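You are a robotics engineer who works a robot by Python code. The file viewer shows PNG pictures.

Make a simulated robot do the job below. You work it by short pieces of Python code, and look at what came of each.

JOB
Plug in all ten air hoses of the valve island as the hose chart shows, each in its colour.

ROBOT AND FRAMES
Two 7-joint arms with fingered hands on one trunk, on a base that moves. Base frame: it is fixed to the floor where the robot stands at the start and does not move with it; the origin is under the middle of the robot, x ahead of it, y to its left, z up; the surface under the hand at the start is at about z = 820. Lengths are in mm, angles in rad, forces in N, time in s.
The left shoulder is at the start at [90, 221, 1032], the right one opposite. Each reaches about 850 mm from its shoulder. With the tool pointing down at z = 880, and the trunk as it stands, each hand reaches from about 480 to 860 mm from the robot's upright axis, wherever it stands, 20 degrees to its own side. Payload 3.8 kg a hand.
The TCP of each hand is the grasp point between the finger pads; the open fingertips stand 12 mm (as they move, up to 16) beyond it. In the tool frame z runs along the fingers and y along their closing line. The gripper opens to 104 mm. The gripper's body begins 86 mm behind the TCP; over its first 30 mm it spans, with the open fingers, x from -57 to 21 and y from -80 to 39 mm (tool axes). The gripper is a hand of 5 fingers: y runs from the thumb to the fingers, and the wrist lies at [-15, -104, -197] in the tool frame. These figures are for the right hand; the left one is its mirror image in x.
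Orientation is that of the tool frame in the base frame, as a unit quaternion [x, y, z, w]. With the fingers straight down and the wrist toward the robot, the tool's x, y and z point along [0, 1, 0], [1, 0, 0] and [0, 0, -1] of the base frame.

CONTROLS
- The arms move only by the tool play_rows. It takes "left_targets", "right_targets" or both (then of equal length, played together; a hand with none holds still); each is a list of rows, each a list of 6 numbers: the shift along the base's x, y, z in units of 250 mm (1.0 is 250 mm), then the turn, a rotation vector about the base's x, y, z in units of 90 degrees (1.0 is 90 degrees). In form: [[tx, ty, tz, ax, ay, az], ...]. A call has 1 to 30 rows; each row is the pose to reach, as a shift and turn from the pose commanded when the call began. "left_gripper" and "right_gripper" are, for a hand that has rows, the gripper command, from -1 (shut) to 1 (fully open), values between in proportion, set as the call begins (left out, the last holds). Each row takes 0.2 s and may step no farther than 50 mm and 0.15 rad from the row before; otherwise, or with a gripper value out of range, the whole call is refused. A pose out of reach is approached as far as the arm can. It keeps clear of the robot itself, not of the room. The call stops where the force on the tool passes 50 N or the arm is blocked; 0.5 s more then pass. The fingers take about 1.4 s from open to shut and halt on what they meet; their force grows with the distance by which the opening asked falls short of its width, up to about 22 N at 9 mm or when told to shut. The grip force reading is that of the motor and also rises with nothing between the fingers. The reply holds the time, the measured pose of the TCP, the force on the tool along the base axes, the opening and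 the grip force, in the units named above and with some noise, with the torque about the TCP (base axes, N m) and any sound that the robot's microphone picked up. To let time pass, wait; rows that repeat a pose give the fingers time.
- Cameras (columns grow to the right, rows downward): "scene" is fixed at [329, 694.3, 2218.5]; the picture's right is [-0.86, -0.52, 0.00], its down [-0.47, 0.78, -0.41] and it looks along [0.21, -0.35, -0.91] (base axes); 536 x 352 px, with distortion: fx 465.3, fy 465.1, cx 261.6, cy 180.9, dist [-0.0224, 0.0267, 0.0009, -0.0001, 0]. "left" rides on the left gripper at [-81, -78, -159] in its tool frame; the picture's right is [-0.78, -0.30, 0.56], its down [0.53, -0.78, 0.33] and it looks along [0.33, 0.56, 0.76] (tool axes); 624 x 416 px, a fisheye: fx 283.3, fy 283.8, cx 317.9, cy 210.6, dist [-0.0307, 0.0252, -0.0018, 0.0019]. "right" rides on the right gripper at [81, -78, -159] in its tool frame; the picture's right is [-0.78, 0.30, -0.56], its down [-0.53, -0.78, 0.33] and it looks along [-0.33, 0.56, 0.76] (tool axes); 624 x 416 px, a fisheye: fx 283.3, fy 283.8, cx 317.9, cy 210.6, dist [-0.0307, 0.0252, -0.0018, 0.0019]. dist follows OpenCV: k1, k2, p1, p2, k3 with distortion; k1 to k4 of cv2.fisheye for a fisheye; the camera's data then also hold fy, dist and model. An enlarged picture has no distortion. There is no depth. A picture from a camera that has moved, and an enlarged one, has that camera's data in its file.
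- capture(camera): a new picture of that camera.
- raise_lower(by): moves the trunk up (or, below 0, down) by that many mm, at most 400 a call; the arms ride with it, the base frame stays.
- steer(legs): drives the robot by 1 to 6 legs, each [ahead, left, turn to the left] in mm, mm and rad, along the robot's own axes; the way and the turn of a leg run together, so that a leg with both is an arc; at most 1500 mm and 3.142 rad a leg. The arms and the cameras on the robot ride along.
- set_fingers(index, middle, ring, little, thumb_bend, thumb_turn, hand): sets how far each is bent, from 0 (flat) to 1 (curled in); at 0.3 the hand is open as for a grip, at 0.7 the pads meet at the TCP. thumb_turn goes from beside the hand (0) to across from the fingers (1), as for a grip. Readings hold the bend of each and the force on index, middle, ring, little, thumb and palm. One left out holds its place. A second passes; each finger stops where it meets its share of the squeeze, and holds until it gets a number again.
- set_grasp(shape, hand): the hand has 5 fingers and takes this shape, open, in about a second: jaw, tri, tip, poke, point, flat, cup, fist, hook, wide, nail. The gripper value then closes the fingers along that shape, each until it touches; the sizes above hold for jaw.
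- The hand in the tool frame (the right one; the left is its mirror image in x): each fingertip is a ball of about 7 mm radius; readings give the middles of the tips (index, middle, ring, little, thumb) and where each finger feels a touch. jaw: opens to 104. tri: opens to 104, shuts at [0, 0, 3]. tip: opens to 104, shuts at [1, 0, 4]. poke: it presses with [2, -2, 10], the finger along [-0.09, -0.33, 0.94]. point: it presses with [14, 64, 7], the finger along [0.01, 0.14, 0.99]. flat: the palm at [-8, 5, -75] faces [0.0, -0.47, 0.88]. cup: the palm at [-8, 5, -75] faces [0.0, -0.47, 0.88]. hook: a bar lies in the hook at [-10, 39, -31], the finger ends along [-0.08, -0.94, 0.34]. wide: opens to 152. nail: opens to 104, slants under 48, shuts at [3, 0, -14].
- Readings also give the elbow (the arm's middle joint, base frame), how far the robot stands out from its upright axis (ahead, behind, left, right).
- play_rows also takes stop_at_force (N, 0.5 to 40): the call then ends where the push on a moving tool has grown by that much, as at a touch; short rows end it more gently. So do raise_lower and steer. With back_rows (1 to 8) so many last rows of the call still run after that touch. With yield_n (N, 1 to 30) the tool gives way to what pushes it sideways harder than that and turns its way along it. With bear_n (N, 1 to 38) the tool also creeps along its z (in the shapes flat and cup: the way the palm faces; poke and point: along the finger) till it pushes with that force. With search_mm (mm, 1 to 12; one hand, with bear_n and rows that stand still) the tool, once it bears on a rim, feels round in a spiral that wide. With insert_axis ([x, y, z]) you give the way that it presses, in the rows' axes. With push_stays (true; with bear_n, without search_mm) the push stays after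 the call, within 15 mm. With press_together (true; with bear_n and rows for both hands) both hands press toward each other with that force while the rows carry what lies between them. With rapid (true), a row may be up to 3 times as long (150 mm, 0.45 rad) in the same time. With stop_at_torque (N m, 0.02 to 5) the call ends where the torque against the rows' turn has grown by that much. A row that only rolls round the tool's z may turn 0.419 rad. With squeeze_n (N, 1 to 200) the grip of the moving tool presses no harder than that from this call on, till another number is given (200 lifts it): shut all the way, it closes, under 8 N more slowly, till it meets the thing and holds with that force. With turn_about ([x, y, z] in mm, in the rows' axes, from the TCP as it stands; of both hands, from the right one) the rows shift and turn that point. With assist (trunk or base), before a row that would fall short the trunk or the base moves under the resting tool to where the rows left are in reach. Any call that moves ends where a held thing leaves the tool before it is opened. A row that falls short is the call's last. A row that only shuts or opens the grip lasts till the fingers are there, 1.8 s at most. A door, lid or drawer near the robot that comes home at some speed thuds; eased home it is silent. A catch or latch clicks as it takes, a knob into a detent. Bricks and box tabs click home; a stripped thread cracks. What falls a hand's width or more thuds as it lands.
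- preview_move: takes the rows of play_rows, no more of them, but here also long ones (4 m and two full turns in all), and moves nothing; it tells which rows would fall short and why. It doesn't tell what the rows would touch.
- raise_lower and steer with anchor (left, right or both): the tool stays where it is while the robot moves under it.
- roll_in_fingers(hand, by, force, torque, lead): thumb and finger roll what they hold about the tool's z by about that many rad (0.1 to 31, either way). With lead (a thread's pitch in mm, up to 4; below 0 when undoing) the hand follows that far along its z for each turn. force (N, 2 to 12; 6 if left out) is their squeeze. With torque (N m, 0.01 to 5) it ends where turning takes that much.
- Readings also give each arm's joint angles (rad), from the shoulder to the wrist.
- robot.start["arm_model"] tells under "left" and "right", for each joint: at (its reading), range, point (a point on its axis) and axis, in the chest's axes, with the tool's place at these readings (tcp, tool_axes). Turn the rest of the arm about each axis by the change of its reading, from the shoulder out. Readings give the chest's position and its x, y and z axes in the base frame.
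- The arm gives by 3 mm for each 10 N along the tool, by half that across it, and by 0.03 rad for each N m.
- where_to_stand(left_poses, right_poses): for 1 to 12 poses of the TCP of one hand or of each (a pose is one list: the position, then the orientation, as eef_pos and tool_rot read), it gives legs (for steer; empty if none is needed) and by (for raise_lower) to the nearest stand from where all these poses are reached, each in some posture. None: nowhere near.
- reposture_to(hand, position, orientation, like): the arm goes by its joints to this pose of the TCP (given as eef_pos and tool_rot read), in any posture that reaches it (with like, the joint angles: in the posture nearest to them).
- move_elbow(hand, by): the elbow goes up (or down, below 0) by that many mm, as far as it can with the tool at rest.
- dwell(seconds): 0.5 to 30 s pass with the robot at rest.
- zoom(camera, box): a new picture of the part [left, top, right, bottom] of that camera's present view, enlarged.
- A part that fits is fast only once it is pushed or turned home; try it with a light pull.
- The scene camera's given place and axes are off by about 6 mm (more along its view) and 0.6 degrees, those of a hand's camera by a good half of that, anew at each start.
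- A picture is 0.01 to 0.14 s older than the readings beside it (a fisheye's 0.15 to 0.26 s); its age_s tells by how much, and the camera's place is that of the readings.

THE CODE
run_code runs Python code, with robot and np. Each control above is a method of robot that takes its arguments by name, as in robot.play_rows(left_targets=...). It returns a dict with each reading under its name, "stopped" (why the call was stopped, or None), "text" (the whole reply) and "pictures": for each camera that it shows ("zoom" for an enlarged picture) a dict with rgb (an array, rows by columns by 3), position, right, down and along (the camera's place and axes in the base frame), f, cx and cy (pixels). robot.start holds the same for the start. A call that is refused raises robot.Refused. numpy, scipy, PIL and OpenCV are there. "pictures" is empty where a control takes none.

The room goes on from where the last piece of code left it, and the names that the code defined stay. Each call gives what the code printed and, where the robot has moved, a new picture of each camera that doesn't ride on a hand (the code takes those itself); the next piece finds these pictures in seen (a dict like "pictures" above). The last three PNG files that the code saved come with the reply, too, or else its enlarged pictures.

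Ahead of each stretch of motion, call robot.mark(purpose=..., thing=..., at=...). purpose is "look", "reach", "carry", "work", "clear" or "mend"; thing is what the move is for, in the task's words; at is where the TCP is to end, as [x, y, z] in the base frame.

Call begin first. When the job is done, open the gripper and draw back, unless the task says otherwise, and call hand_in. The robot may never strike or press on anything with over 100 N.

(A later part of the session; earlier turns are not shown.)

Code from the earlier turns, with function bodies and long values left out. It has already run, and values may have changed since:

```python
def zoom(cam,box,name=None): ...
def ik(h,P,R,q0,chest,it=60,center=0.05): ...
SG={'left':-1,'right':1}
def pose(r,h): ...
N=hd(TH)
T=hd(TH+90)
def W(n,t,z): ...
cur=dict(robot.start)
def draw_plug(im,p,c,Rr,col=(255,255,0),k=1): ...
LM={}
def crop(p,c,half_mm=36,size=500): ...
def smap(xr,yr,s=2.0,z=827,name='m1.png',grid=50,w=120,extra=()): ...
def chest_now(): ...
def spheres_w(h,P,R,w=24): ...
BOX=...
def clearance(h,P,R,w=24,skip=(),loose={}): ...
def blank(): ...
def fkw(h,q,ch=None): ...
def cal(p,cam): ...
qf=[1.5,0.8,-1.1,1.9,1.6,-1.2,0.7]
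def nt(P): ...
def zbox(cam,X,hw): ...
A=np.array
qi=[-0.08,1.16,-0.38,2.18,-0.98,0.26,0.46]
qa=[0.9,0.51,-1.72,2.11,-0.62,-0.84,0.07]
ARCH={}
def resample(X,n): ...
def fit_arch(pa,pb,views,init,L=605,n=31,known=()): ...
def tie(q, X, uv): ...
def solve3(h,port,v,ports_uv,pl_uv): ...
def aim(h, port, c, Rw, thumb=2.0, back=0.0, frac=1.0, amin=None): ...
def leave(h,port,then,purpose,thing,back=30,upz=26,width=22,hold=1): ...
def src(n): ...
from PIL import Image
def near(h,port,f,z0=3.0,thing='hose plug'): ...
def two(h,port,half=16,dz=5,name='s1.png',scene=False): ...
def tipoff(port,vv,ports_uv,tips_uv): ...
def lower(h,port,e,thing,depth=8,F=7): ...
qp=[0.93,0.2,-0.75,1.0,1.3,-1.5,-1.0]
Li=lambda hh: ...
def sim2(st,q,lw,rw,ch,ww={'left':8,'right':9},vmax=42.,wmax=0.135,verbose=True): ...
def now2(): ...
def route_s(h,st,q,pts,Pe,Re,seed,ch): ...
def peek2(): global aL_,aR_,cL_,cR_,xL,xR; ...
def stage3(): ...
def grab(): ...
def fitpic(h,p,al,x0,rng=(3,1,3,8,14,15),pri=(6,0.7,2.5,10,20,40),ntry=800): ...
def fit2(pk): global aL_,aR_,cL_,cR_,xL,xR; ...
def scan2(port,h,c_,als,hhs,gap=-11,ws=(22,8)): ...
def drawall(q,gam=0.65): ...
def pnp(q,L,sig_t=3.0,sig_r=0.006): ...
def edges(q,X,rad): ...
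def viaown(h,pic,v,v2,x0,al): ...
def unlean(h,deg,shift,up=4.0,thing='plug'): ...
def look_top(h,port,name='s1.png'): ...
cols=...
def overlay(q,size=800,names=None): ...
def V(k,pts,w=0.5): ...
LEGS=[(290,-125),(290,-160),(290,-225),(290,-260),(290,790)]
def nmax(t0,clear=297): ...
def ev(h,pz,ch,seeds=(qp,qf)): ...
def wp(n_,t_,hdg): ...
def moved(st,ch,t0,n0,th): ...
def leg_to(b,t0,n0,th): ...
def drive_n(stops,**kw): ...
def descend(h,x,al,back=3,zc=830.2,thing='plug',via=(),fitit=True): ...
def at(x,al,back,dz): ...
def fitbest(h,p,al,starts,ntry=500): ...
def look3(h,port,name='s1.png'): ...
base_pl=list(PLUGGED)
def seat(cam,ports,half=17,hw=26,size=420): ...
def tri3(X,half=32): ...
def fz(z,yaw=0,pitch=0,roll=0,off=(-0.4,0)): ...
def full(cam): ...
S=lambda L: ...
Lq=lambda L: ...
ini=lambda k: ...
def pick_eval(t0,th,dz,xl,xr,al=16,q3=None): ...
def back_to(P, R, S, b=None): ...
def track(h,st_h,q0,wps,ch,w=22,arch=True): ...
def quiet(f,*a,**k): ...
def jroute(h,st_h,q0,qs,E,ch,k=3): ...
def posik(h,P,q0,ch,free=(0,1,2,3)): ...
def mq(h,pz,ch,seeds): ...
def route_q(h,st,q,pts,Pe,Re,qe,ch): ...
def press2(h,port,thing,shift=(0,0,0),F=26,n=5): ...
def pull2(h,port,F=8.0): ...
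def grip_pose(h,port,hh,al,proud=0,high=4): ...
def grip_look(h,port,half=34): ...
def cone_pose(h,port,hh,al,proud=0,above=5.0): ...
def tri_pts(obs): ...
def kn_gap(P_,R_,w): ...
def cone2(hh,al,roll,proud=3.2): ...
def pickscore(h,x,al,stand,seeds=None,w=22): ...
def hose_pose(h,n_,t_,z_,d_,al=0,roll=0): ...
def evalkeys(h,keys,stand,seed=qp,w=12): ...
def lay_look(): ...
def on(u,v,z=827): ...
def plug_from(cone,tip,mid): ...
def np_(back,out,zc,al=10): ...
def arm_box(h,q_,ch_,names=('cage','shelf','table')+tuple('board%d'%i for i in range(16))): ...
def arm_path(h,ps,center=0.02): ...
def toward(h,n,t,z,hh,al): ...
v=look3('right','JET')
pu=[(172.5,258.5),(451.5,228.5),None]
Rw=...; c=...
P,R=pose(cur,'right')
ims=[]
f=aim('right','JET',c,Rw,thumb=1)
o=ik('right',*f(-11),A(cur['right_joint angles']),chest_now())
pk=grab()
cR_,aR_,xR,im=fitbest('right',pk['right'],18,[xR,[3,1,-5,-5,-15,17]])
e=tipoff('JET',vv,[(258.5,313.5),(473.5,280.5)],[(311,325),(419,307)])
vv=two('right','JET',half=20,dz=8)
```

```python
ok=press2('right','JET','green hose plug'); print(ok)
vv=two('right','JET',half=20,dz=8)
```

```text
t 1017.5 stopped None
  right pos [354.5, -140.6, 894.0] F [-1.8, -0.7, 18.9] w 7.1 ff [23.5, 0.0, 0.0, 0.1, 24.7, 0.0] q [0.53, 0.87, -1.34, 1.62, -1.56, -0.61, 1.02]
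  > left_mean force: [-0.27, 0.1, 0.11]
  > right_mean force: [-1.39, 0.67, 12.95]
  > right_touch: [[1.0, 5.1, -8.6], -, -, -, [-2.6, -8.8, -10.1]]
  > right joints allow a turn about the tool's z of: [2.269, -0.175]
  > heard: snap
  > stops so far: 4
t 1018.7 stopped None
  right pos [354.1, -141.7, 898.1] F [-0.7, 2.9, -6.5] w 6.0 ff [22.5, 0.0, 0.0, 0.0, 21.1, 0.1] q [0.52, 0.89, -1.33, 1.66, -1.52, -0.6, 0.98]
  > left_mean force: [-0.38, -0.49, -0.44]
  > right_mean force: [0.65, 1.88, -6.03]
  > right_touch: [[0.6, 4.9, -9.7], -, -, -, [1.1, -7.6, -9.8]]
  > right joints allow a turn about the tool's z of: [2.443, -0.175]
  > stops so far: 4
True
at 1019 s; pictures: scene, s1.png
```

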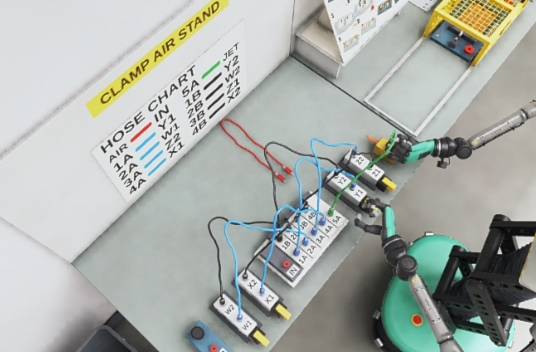

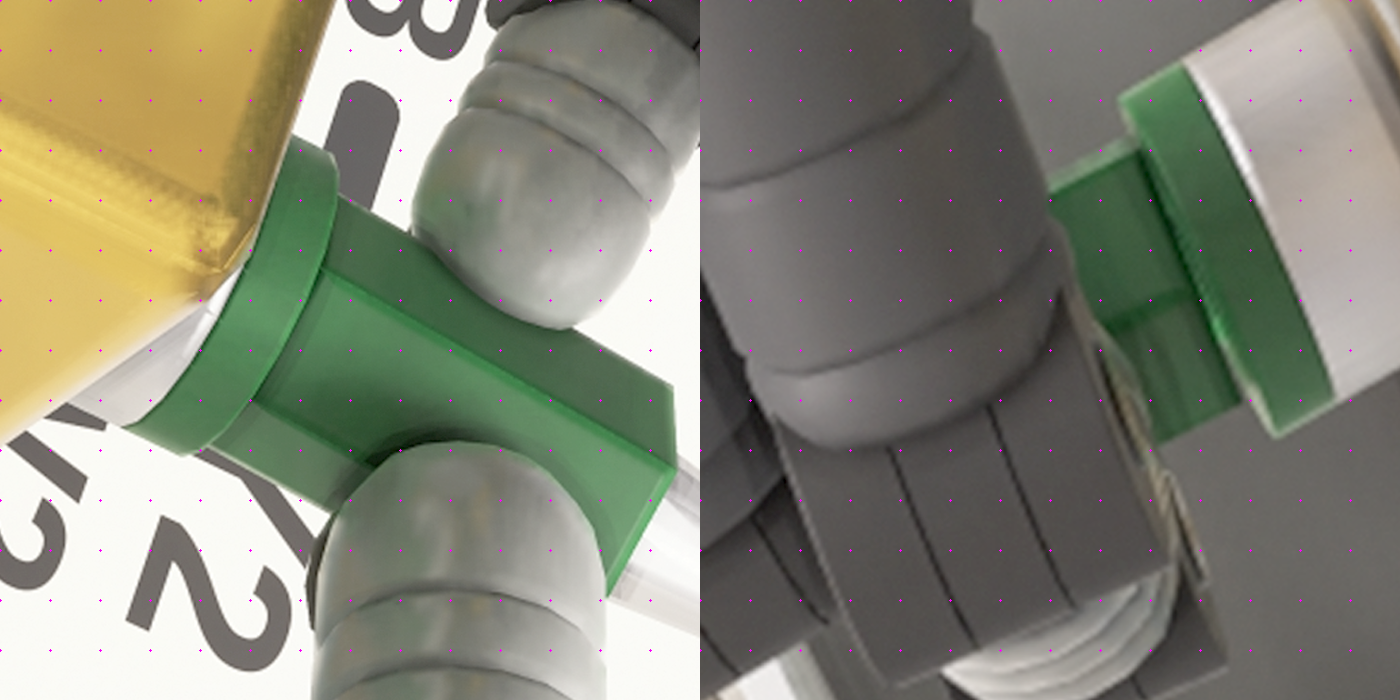

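```python
r=leave('right','JET',None,None,None,back=42,upz=40,width=20)
if 'JET' not in base_pl: base_pl.append('JET')
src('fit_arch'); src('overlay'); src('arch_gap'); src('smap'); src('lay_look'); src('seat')
print({k:(type(v_),np.shape(v_)) for k,v_ in ARCH.items()})
p=zoom('scene',[190,90,420,290]); Image.fromarray(p['rgb']).save('s1.png')
```

```text
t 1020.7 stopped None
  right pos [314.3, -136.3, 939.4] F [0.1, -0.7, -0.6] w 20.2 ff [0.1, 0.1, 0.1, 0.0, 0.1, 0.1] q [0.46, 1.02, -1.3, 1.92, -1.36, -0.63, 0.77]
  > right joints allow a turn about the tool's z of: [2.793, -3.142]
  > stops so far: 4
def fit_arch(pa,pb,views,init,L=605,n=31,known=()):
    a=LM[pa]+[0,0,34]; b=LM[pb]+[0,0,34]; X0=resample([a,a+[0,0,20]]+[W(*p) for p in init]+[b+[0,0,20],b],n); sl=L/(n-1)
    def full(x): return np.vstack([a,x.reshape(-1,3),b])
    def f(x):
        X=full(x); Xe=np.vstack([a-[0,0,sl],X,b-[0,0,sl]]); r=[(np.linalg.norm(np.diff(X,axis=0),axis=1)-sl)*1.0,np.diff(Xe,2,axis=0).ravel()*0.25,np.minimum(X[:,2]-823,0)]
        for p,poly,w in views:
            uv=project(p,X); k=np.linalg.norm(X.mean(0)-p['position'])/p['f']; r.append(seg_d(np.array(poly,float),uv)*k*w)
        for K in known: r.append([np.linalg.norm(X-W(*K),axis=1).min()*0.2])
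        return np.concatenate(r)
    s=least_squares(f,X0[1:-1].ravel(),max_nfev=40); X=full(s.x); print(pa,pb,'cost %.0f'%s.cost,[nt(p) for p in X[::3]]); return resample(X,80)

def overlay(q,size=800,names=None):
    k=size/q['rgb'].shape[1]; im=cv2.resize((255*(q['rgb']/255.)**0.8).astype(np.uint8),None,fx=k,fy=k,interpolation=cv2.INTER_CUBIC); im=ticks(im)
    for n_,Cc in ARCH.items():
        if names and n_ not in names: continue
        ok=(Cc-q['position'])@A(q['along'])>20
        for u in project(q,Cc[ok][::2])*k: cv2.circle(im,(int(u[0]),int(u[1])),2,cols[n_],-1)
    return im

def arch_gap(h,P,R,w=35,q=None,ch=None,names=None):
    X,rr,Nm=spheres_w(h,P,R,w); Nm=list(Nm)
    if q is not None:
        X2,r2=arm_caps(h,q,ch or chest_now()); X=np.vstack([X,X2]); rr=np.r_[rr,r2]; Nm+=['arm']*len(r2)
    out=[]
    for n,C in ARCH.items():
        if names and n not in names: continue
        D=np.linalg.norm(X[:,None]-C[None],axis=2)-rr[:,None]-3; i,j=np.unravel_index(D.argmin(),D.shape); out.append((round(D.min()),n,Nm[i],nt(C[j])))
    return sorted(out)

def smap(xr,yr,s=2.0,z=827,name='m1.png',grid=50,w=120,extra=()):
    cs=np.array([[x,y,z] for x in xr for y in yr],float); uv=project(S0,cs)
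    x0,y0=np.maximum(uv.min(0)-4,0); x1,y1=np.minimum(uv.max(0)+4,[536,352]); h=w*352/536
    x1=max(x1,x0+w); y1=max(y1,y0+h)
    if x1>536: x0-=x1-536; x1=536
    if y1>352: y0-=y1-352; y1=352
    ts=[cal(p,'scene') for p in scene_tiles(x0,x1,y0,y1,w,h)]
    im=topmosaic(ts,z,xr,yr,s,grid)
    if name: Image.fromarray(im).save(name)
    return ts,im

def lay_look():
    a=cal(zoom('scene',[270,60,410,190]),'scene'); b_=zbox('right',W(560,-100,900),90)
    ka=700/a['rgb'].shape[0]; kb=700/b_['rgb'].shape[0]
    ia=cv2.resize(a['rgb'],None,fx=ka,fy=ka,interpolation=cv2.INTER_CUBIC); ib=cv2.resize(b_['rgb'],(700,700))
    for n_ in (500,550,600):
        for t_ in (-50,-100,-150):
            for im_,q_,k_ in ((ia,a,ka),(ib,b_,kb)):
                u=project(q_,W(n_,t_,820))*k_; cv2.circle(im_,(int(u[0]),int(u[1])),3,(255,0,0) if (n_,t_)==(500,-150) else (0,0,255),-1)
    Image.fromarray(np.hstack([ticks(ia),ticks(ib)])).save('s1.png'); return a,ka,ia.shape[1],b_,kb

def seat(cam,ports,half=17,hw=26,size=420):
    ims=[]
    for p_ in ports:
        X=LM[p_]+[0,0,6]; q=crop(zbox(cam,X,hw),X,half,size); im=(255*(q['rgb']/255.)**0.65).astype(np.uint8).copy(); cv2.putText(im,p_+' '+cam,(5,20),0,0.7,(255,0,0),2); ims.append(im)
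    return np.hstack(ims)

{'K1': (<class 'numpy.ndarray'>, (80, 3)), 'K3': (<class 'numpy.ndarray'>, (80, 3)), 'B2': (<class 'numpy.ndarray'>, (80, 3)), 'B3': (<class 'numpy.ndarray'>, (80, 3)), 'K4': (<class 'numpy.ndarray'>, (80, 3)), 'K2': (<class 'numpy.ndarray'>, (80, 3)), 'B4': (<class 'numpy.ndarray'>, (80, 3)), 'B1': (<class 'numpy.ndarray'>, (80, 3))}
at 1021 s; pictures: scene, s1.png
```

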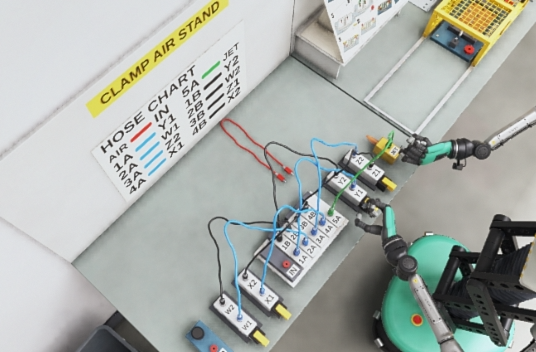

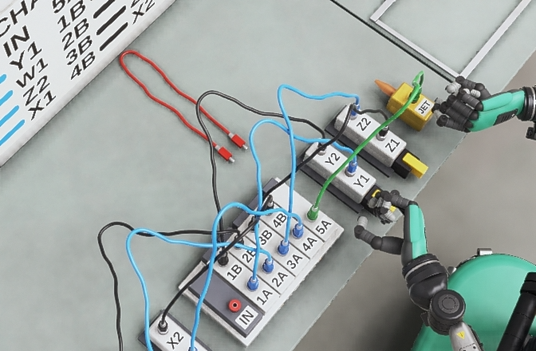

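```python
print(cols)
qs_=cal(zoom('scene',[180,100,420,320]),'scene'); ql=full('left'); qr=full('right')
a=overlay(qs_,1200); Image.fromarray(a).save('s1.png')
Image.fromarray(np.hstack([overlay(ql,900),overlay(qr,900)])).save('s2.png')
ts,im=smap((500,900),(-100,300),s=2.2,name='s3.png')
for k,Cc in ARCH.items(): print(k,[nt(p) for p in Cc[::10]]+[nt(Cc[-1])])
```

```text
{'K1': (255, 0, 0), 'K3': (255, 128, 0), 'B2': (255, 0, 255), 'B3': (0, 255, 0), 'K4': (255, 255, 0), 'K2': (0, 255, 255), 'B4': (255, 255, 255), 'B1': (128, 0, 255), 'G': (255, 128, 128)}
K1 [[433, 350, 918], [461, 385, 967], [517, 433, 952], [569, 449, 903], [623, 481, 901], [579, 527, 929], [518, 569, 941], [465, 618, 962], [435, 639, 918]]
K3 [[433, 391, 918], [440, 391, 991], [495, 349, 1003], [550, 298, 1003], [607, 263, 1036], [565, 218, 1043], [505, 182, 1014], [458, 136, 976], [431, 115, 918]]
B2 [[370, 639, 918], [386, 620, 979], [419, 588, 1030], [463, 547, 1068], [519, 505, 1064], [492, 461, 1022], [439, 416, 997], [393, 368, 968], [368, 351, 918]]
B3 [[368, 392, 918], [381, 381, 992], [404, 356, 1061], [441, 321, 1117], [485, 267, 1131], [467, 215, 1082], [430, 184, 1023], [391, 138, 977], [366, 115, 918]]
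K4 [[432, 309, 918], [431, 288, 989], [412, 242, 1046], [392, 201, 1105], [404, 152, 1153], [413, 118, 1098], [391, 88, 1036], [375, 39, 982], [366, 21, 918]]
K2 [[432, 269, 918], [458, 255, 987], [453, 291, 1046], [418, 349, 1077], [410, 389, 1139], [419, 446, 1108], [429, 489, 1048], [436, 526, 982], [434, 544, 918]]
B4 [[368, 310, 918], [395, 262, 965], [431, 224, 1015], [461, 217, 1084], [505, 184, 1113], [477, 144, 1060], [437, 86, 1035], [423, 36, 983], [431, 20, 918]]
B1 [[367, 269, 918], [386, 289, 988], [408, 337, 1044], [434, 373, 1105], [423, 431, 1147], [390, 494, 1125], [374, 531, 1061], [370, 544, 986], [369, 544, 918]]
at 1021 s; pictures: s1.png, s2.png, s3.png
```

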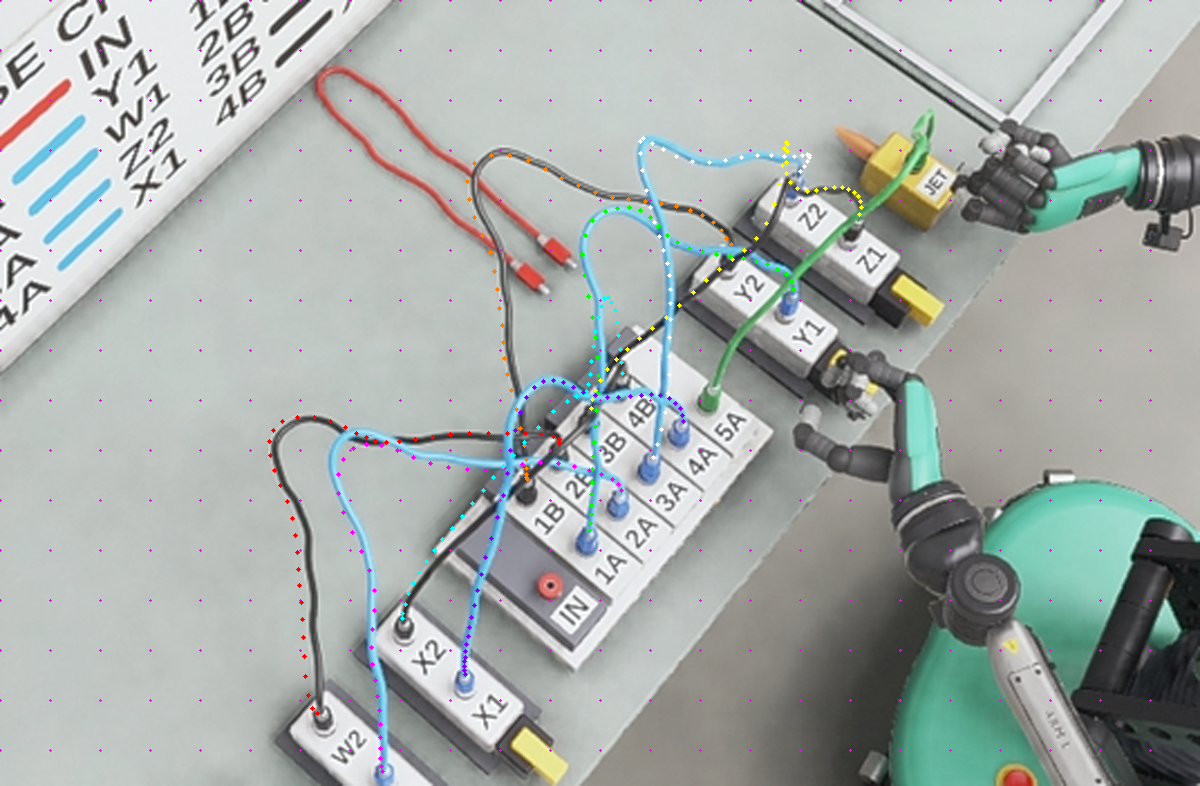

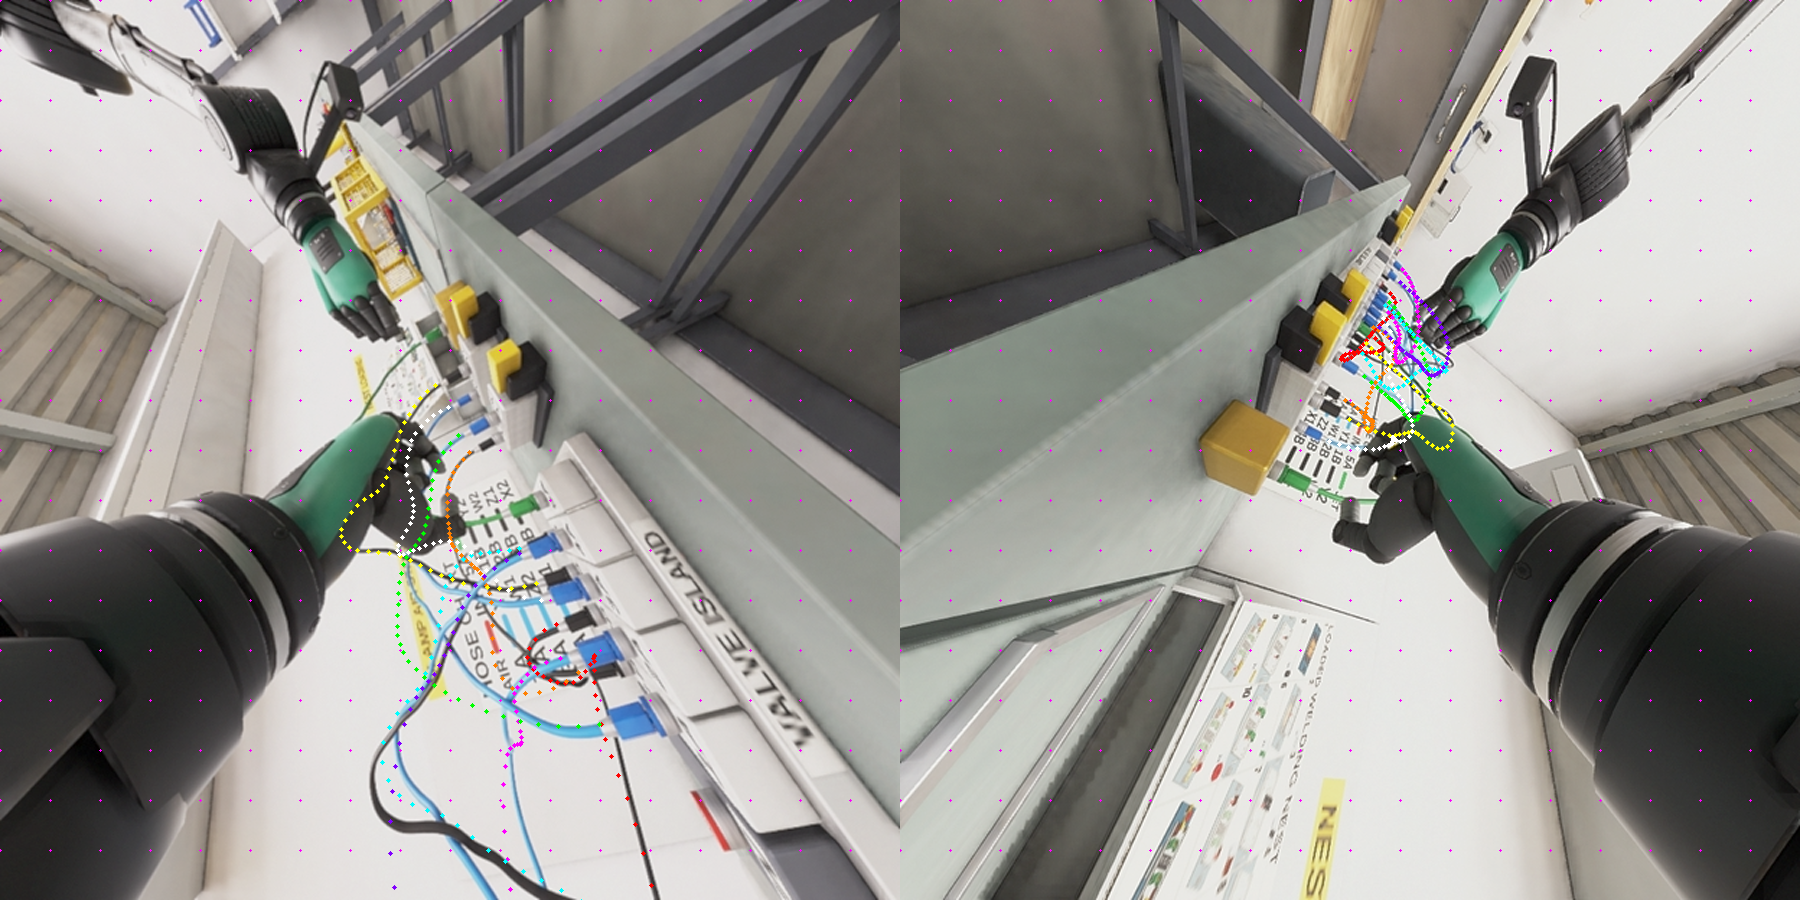

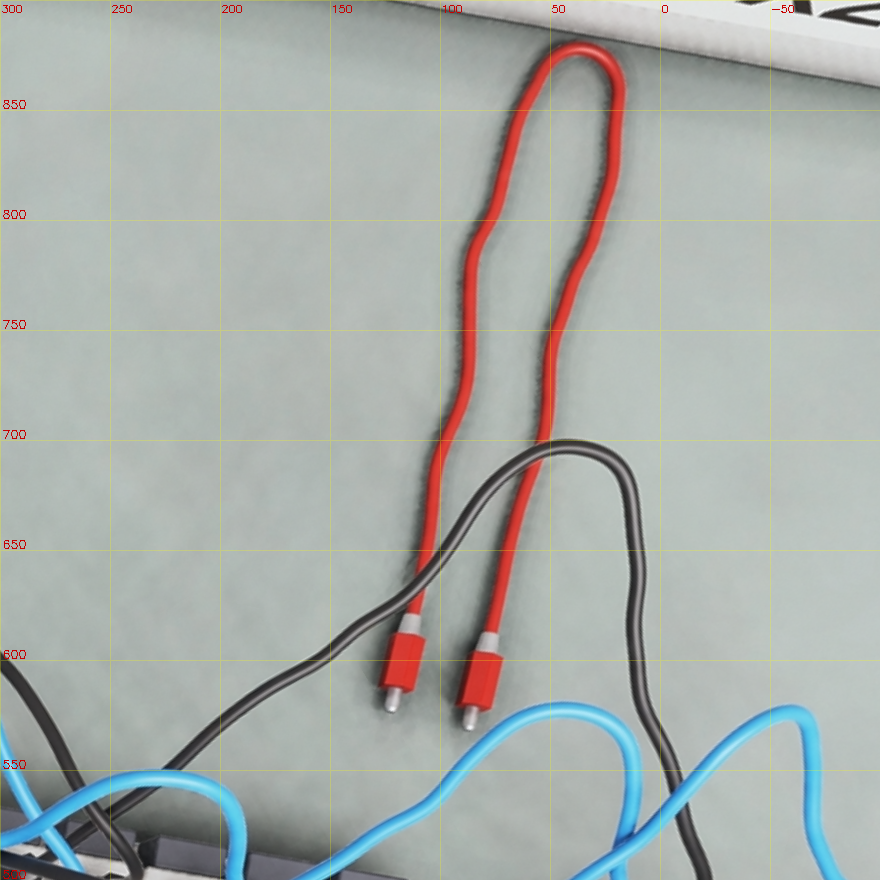

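```python
k=1200/qs_['rgb'].shape[1]
poly=[(x/k,y/k) for x,y in [(712,390),(720,365),(740,330),(770,300),(800,272),(830,245),(865,215),(895,185),(915,160),(928,135),(930,118),(922,115),(916,130),(920,150)]]
ARCH['G']=fit_arch('5A','JET',[(qs_,poly,1.0)],[(360,200,1020),(340,120,1110),(330,60,1140),(345,-30,1060),(360,-70,980)])
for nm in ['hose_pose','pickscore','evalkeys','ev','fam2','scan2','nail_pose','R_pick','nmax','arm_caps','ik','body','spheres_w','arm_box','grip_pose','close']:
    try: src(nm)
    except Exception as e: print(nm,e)
print(BOX)
ql=full('left'); qr=full('right')
Image.fromarray(np.hstack([overlay(ql,900,['G']),overlay(qr,900,['G'])])).save('s2.png')
```

```text
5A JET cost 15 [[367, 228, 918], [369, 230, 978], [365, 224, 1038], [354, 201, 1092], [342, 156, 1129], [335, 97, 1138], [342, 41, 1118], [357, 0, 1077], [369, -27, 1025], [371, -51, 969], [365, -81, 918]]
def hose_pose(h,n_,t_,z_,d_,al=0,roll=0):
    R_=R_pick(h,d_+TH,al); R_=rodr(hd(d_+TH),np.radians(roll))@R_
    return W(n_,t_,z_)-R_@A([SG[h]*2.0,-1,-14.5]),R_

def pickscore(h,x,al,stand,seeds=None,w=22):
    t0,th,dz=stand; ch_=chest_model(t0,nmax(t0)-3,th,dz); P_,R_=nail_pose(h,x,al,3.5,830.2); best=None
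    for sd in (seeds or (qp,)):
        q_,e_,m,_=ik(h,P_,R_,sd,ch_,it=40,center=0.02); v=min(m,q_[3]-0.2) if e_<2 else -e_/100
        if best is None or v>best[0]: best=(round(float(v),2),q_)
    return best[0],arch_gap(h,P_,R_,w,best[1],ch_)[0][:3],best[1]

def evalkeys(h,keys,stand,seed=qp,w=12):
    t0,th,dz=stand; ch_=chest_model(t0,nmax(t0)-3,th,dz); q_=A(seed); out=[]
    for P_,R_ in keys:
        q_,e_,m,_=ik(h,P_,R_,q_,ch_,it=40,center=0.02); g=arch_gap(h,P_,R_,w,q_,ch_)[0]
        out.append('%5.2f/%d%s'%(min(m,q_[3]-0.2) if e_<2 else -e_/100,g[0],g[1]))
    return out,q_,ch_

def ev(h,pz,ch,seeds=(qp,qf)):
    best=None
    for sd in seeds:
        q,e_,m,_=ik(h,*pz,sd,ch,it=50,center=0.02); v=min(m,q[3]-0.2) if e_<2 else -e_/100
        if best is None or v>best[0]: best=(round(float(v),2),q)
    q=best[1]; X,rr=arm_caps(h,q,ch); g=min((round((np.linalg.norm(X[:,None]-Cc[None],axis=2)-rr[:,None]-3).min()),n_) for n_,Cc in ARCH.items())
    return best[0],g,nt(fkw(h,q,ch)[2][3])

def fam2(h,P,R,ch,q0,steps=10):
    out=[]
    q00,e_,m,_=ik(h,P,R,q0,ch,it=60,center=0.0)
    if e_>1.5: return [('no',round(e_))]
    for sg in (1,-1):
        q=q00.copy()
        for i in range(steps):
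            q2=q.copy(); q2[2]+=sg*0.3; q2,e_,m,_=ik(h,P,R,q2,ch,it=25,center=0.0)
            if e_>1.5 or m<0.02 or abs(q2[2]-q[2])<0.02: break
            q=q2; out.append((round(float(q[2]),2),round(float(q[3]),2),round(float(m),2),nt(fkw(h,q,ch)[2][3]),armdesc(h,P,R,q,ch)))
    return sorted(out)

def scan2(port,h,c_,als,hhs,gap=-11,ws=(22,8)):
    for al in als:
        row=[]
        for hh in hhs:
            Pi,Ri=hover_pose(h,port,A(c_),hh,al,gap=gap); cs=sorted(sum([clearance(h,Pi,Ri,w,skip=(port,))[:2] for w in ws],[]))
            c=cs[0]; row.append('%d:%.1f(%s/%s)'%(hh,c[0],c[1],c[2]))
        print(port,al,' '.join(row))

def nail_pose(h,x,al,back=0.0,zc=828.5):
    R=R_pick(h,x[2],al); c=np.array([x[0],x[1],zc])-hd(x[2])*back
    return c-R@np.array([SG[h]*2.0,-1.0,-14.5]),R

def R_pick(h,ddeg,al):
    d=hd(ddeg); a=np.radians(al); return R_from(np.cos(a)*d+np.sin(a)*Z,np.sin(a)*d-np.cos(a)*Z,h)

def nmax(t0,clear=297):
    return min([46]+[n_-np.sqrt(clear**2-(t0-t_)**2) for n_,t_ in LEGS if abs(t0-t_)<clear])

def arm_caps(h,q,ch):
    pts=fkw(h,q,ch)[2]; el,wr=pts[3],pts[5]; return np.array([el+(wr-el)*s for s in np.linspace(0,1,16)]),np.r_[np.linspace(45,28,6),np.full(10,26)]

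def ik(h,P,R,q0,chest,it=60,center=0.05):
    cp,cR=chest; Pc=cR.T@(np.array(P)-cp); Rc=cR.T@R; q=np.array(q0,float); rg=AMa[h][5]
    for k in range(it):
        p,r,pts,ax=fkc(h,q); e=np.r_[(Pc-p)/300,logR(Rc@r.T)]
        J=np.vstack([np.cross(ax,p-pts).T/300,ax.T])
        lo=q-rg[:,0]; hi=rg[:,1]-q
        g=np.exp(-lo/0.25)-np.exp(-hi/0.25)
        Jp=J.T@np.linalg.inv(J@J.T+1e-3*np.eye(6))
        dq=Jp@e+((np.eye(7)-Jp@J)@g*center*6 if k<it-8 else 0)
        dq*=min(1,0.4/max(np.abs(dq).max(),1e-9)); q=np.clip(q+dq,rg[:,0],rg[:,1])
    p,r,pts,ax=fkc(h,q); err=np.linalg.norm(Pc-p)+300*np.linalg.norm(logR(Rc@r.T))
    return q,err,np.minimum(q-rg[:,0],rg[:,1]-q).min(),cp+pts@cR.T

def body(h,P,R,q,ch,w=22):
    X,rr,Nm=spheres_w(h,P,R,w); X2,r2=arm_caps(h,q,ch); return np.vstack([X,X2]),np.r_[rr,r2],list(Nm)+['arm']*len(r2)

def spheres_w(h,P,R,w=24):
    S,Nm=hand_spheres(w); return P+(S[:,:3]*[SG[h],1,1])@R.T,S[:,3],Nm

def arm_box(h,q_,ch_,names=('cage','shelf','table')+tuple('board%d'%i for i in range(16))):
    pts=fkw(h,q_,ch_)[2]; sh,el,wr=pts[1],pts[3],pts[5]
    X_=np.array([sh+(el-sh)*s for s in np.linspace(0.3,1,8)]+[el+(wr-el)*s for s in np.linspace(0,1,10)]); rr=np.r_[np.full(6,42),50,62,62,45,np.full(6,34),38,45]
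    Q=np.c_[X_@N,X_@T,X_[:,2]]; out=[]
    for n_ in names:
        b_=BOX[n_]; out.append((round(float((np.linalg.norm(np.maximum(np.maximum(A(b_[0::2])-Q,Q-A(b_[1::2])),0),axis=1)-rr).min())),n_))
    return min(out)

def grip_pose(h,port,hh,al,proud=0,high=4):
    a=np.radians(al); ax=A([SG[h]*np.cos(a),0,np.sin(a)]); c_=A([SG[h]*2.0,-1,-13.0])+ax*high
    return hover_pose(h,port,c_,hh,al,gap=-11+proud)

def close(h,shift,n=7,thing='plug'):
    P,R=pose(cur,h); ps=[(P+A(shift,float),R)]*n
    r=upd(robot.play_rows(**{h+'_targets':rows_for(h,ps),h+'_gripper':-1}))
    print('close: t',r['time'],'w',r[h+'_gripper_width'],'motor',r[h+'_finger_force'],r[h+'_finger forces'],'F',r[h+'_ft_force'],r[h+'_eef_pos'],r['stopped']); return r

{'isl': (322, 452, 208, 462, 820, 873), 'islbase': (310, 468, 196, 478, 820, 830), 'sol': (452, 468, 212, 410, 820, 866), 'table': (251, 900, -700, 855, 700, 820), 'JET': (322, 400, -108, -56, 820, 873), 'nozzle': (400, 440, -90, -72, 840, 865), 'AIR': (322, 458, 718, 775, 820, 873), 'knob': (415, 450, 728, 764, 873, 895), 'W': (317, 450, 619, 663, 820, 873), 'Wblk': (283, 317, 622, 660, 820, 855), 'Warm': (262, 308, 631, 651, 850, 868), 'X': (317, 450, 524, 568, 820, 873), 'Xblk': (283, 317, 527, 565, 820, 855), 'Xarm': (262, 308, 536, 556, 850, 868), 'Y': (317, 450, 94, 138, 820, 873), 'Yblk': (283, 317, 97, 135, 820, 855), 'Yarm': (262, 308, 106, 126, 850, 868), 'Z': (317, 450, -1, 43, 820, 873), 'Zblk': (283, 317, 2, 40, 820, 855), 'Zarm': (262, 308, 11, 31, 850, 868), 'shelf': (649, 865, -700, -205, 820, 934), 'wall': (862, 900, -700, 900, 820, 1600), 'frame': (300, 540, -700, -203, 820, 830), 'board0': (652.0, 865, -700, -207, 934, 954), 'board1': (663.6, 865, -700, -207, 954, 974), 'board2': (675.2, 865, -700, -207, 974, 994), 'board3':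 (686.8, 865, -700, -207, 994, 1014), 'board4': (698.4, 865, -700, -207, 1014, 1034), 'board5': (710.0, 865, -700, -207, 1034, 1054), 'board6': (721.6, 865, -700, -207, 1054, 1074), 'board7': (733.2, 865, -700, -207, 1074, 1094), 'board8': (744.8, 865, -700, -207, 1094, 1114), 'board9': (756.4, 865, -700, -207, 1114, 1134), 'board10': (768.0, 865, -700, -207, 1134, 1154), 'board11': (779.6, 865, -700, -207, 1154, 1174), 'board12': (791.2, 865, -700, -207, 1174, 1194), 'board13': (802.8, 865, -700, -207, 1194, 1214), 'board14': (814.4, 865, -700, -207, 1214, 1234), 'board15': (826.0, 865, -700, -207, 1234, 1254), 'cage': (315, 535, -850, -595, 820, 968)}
at 1021 s; pictures: s2.png
```

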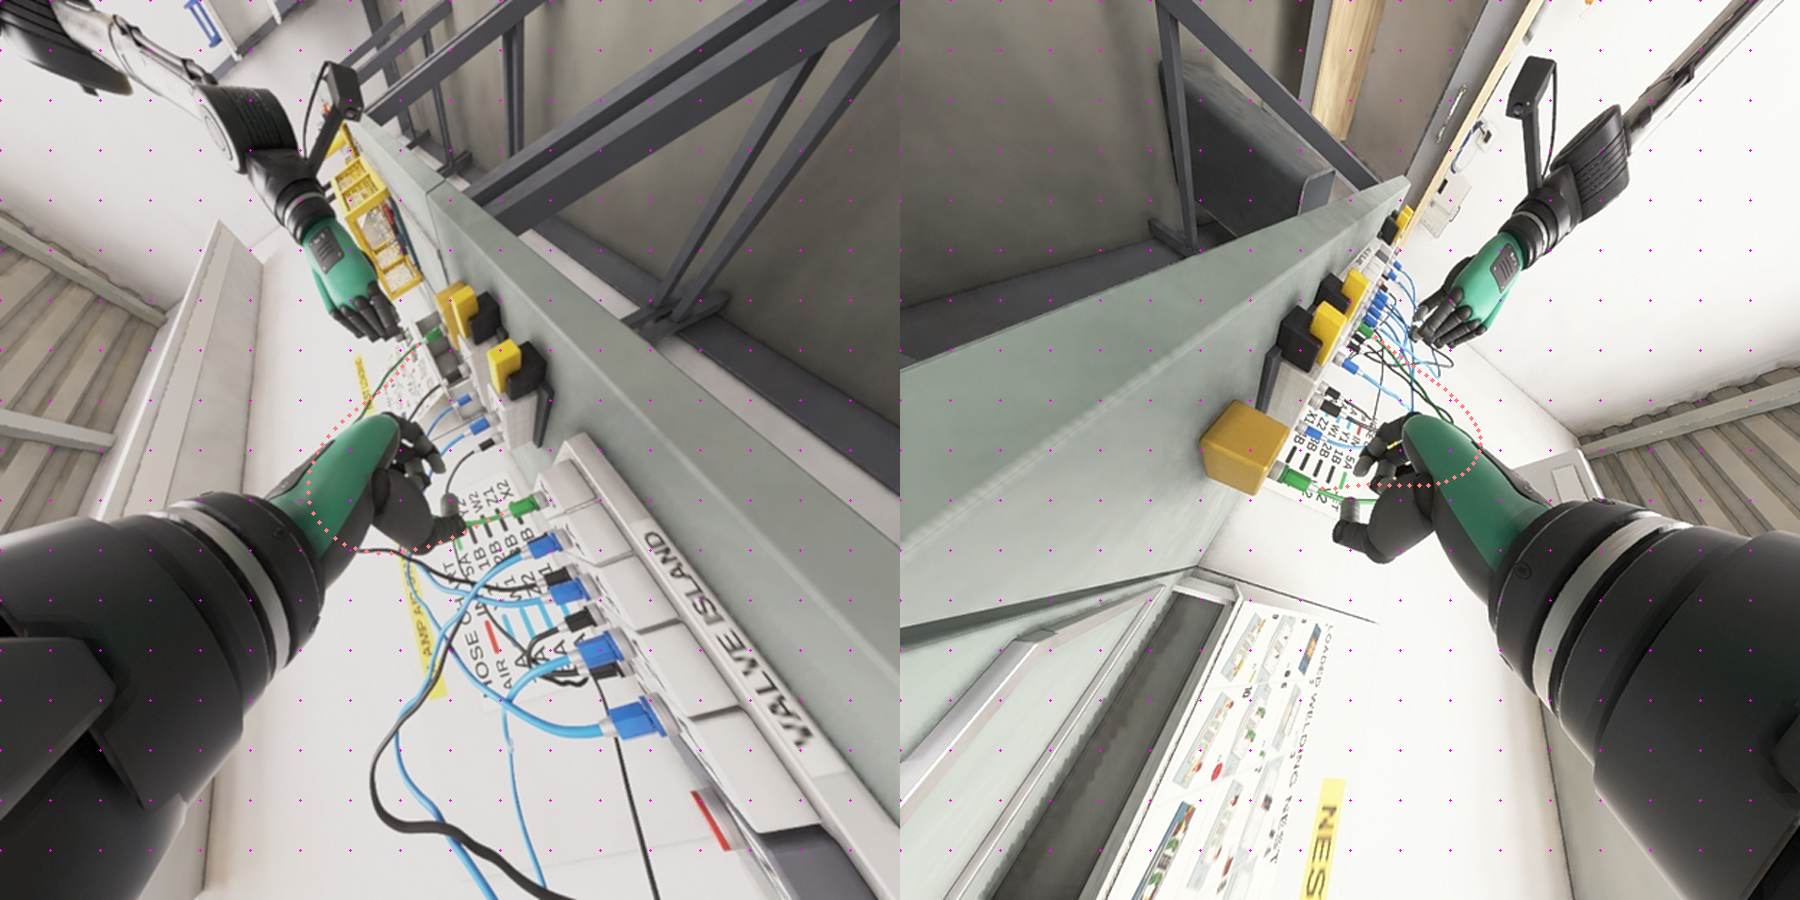

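```python
kl=900/ql['rgb'].shape[1]
pl_=[(x/kl,y/kl) for x,y in [(418,345),(400,365),(380,387),(365,415),(500,515),(470,522)]]
pr_=[((x-900)/kl,y/kl) for x,y in [(1315,487),(1345,497),(1372,500),(1377,340),(1395,358),(1415,382),(1440,410),(1448,421)]]
ARCH['G']=fit_arch('5A','JET',[(qs_,poly,1.0),(ql,pl_,0.7),(qr,pr_,0.7)],[(370,200,1020),(370,120,1110),(370,60,1140),(370,-30,1060),(366,-70,980)])
a=crop(zbox('left',W(370,80,1050),170),W(370,80,1050),220,800); b_=crop(zbox('right',W(370,80,1050),170),W(370,80,1050),220,800)
Image.fromarray(np.hstack([overlay(a,800,['G','K4']),overlay(b_,800,['G','K4'])])).save('s2.png')
# red hose in base xy from the top map
RED=A([[612,113],[650,105],[690,101],[720,89],[750,87],[785,85],[810,74],[845,66],[870,53],[878,37],[872,23],[855,19],[820,22],[790,31],[750,48],[720,52],[695,55],[660,66],[612,76]],float)
RED=resample(np.c_[RED,np.full(len(RED),823.)],62)
print([nt(p)[:2] for p in RED[::4]],np.linalg.norm(np.diff(RED,axis=0),axis=1).sum())
print(LEGS)
ts,im=smap((300,1050),(350,850),s=1.6,name='s3.png')
```

```text
5A JET cost 32 [[367, 228, 918], [371, 214, 976], [364, 178, 1023], [352, 134, 1062], [339, 89, 1100], [344, 42, 1135], [383, 0, 1130], [404, -28, 1083], [386, -49, 1030], [375, -66, 974], [365, -81, 918]]
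[[584, 214], [622, 213], [659, 216], [695, 209], [733, 213], [769, 214], [806, 208], [842, 201], [856, 172], [822, 161], [785, 162], [748, 170], [711, 173], [674, 172], [637, 176], [600, 178]] 567.1736632109971
[(290, -125), (290, -160), (290, -225), (290, -260), (290, 790)]
at 1021 s; pictures: s2.png, s3.png
```

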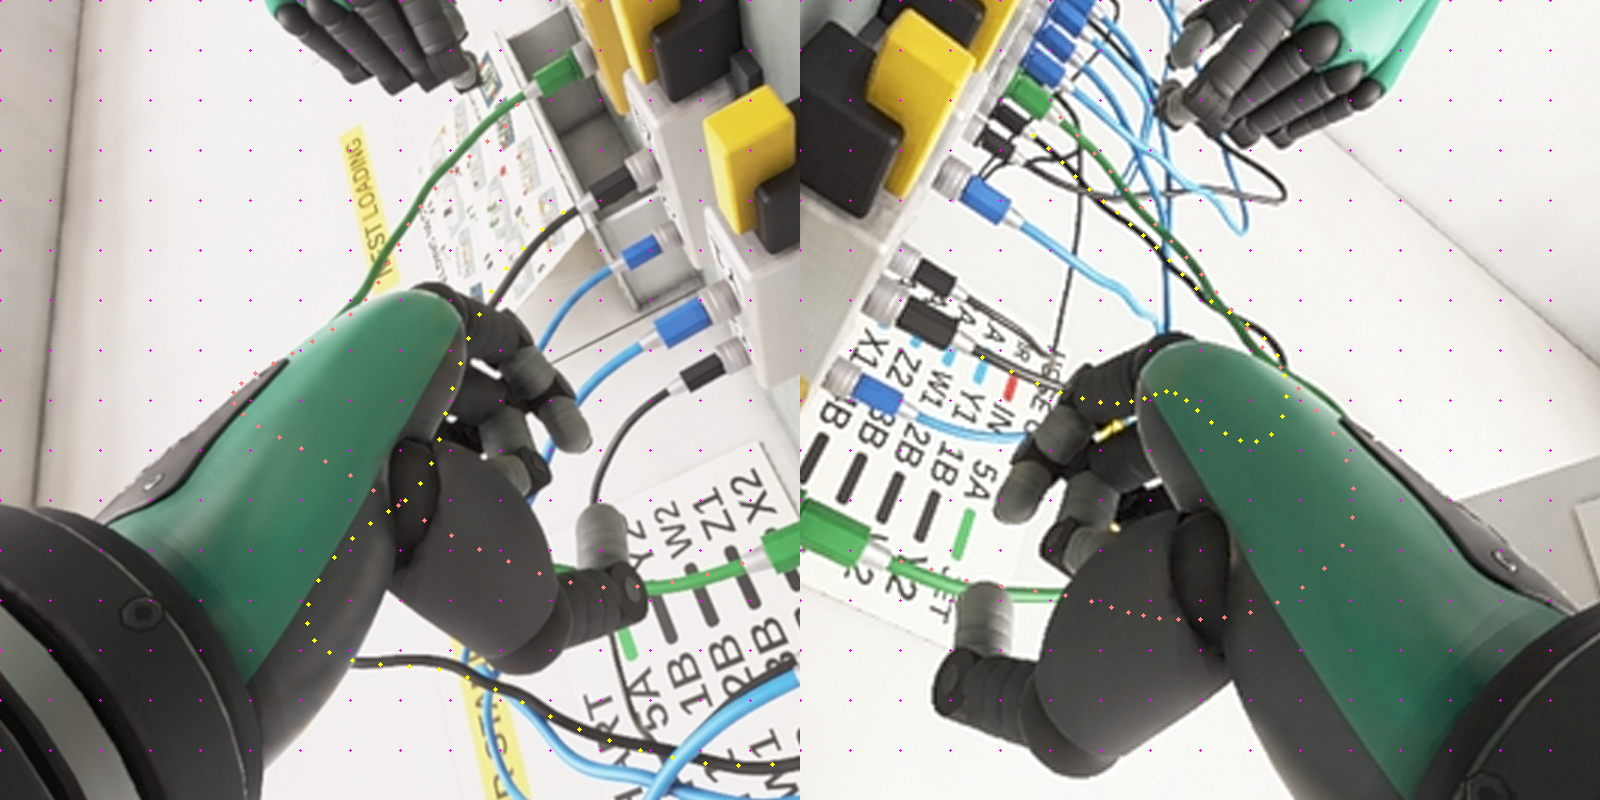

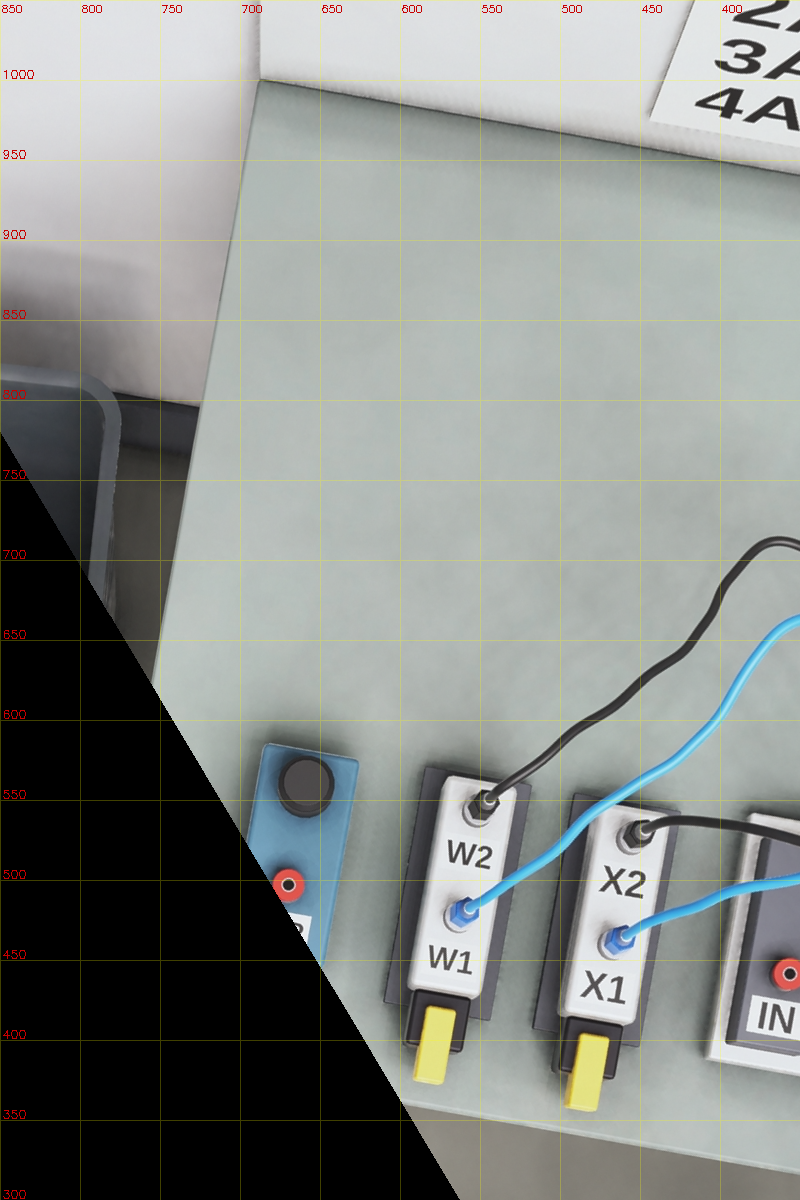

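```python
import itertools
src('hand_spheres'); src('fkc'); print(qp,qf,qa,qi,SG)
ALLA=np.vstack([Cc[::2] for Cc in ARCH.values()]); ALLN=sum([[k]*len(Cc[::2]) for k,Cc in ARCH.items()],[])
def gapA(X,rr):
    D=np.linalg.norm(X[:,None]-ALLA[None],axis=2)-rr[:,None]-3; i,j=np.unravel_index(D.argmin(),D.shape); return round(float(D.min())),ALLN[j],int(i)
def armfull(h,q_,ch_):
    pts=fkw(h,q_,ch_)[2]; sh,el,wr=pts[1],pts[3],pts[5]
    return np.array([sh+(el-sh)*s for s in np.linspace(0.3,1,8)]+[el+(wr-el)*s for s in np.linspace(0,1,12)]),np.r_[np.full(6,42),50,58,58,42,np.full(8,30),36,42]
o=fkw('right',A(cur['right_joint angles']),chest_now()); print([nt(p) for p in o[2]],np.linalg.norm(o[2][3]-o[2][1]),np.linalg.norm(o[2][5]-o[2][3]),o[1].T@(o[2][5]-o[0]))
cand=[]
for h in ('left','right'):
  for (n_,t_,dd) in [(680,172,0),(740,171,-3),(800,162,-3),(830,161,0),(858,186,90),(760,213,0),(820,206,-10)]:
    for d_ in (dd,dd+180):
      for al in (-45,-30,-15,0,15,30,45):
        for ro in (-45,-30,-15,0,15,30,45):
            P_,R_=hose_pose(h,n_,t_,825.5,d_,al,ro); X,rr,Nm=spheres_w(h,P_,R_,22)
            g=gapA(X,rr); Q=np.c_[X@N,X@T,X[:,2]]; wall=(862-Q[:,0]-rr).min()
            nt_=np.array([n not in ('idx','thumb') for n in Nm]); tb=(Q[:,2]-rr-820)
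            if g[0]>15 and wall>3 and tb[nt_].min()>4 and tb.min()>-4: cand.append((h,n_,t_,d_,al,ro,g[0],round(wall),round(tb.min(),1),P_,R_))
print(len(cand)); 
from collections import Counter
print(Counter((c[0],c[1],c[3]) for c in cand))
blank()
```

```text
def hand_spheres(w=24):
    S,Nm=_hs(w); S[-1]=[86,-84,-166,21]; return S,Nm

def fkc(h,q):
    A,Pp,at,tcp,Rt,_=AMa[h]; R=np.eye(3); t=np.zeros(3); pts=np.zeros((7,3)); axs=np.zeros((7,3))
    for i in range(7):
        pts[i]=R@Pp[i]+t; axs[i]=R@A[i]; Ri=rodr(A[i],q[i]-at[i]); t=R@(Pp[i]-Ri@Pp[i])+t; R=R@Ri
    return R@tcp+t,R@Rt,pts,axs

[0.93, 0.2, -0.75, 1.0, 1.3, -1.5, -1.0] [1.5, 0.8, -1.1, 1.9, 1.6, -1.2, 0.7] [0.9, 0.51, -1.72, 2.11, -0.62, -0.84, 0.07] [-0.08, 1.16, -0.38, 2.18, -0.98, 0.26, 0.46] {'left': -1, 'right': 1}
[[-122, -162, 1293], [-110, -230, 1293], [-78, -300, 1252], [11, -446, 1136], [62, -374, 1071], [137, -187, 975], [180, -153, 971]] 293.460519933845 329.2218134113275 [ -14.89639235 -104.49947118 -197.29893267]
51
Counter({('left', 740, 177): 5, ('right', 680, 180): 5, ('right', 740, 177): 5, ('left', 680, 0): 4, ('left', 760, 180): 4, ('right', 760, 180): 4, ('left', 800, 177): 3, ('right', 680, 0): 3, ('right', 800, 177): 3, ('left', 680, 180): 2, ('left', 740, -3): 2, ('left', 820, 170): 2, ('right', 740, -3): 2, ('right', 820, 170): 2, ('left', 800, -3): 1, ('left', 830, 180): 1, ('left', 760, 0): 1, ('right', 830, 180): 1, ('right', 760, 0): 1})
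at 1021 s; pictures: b.png
```

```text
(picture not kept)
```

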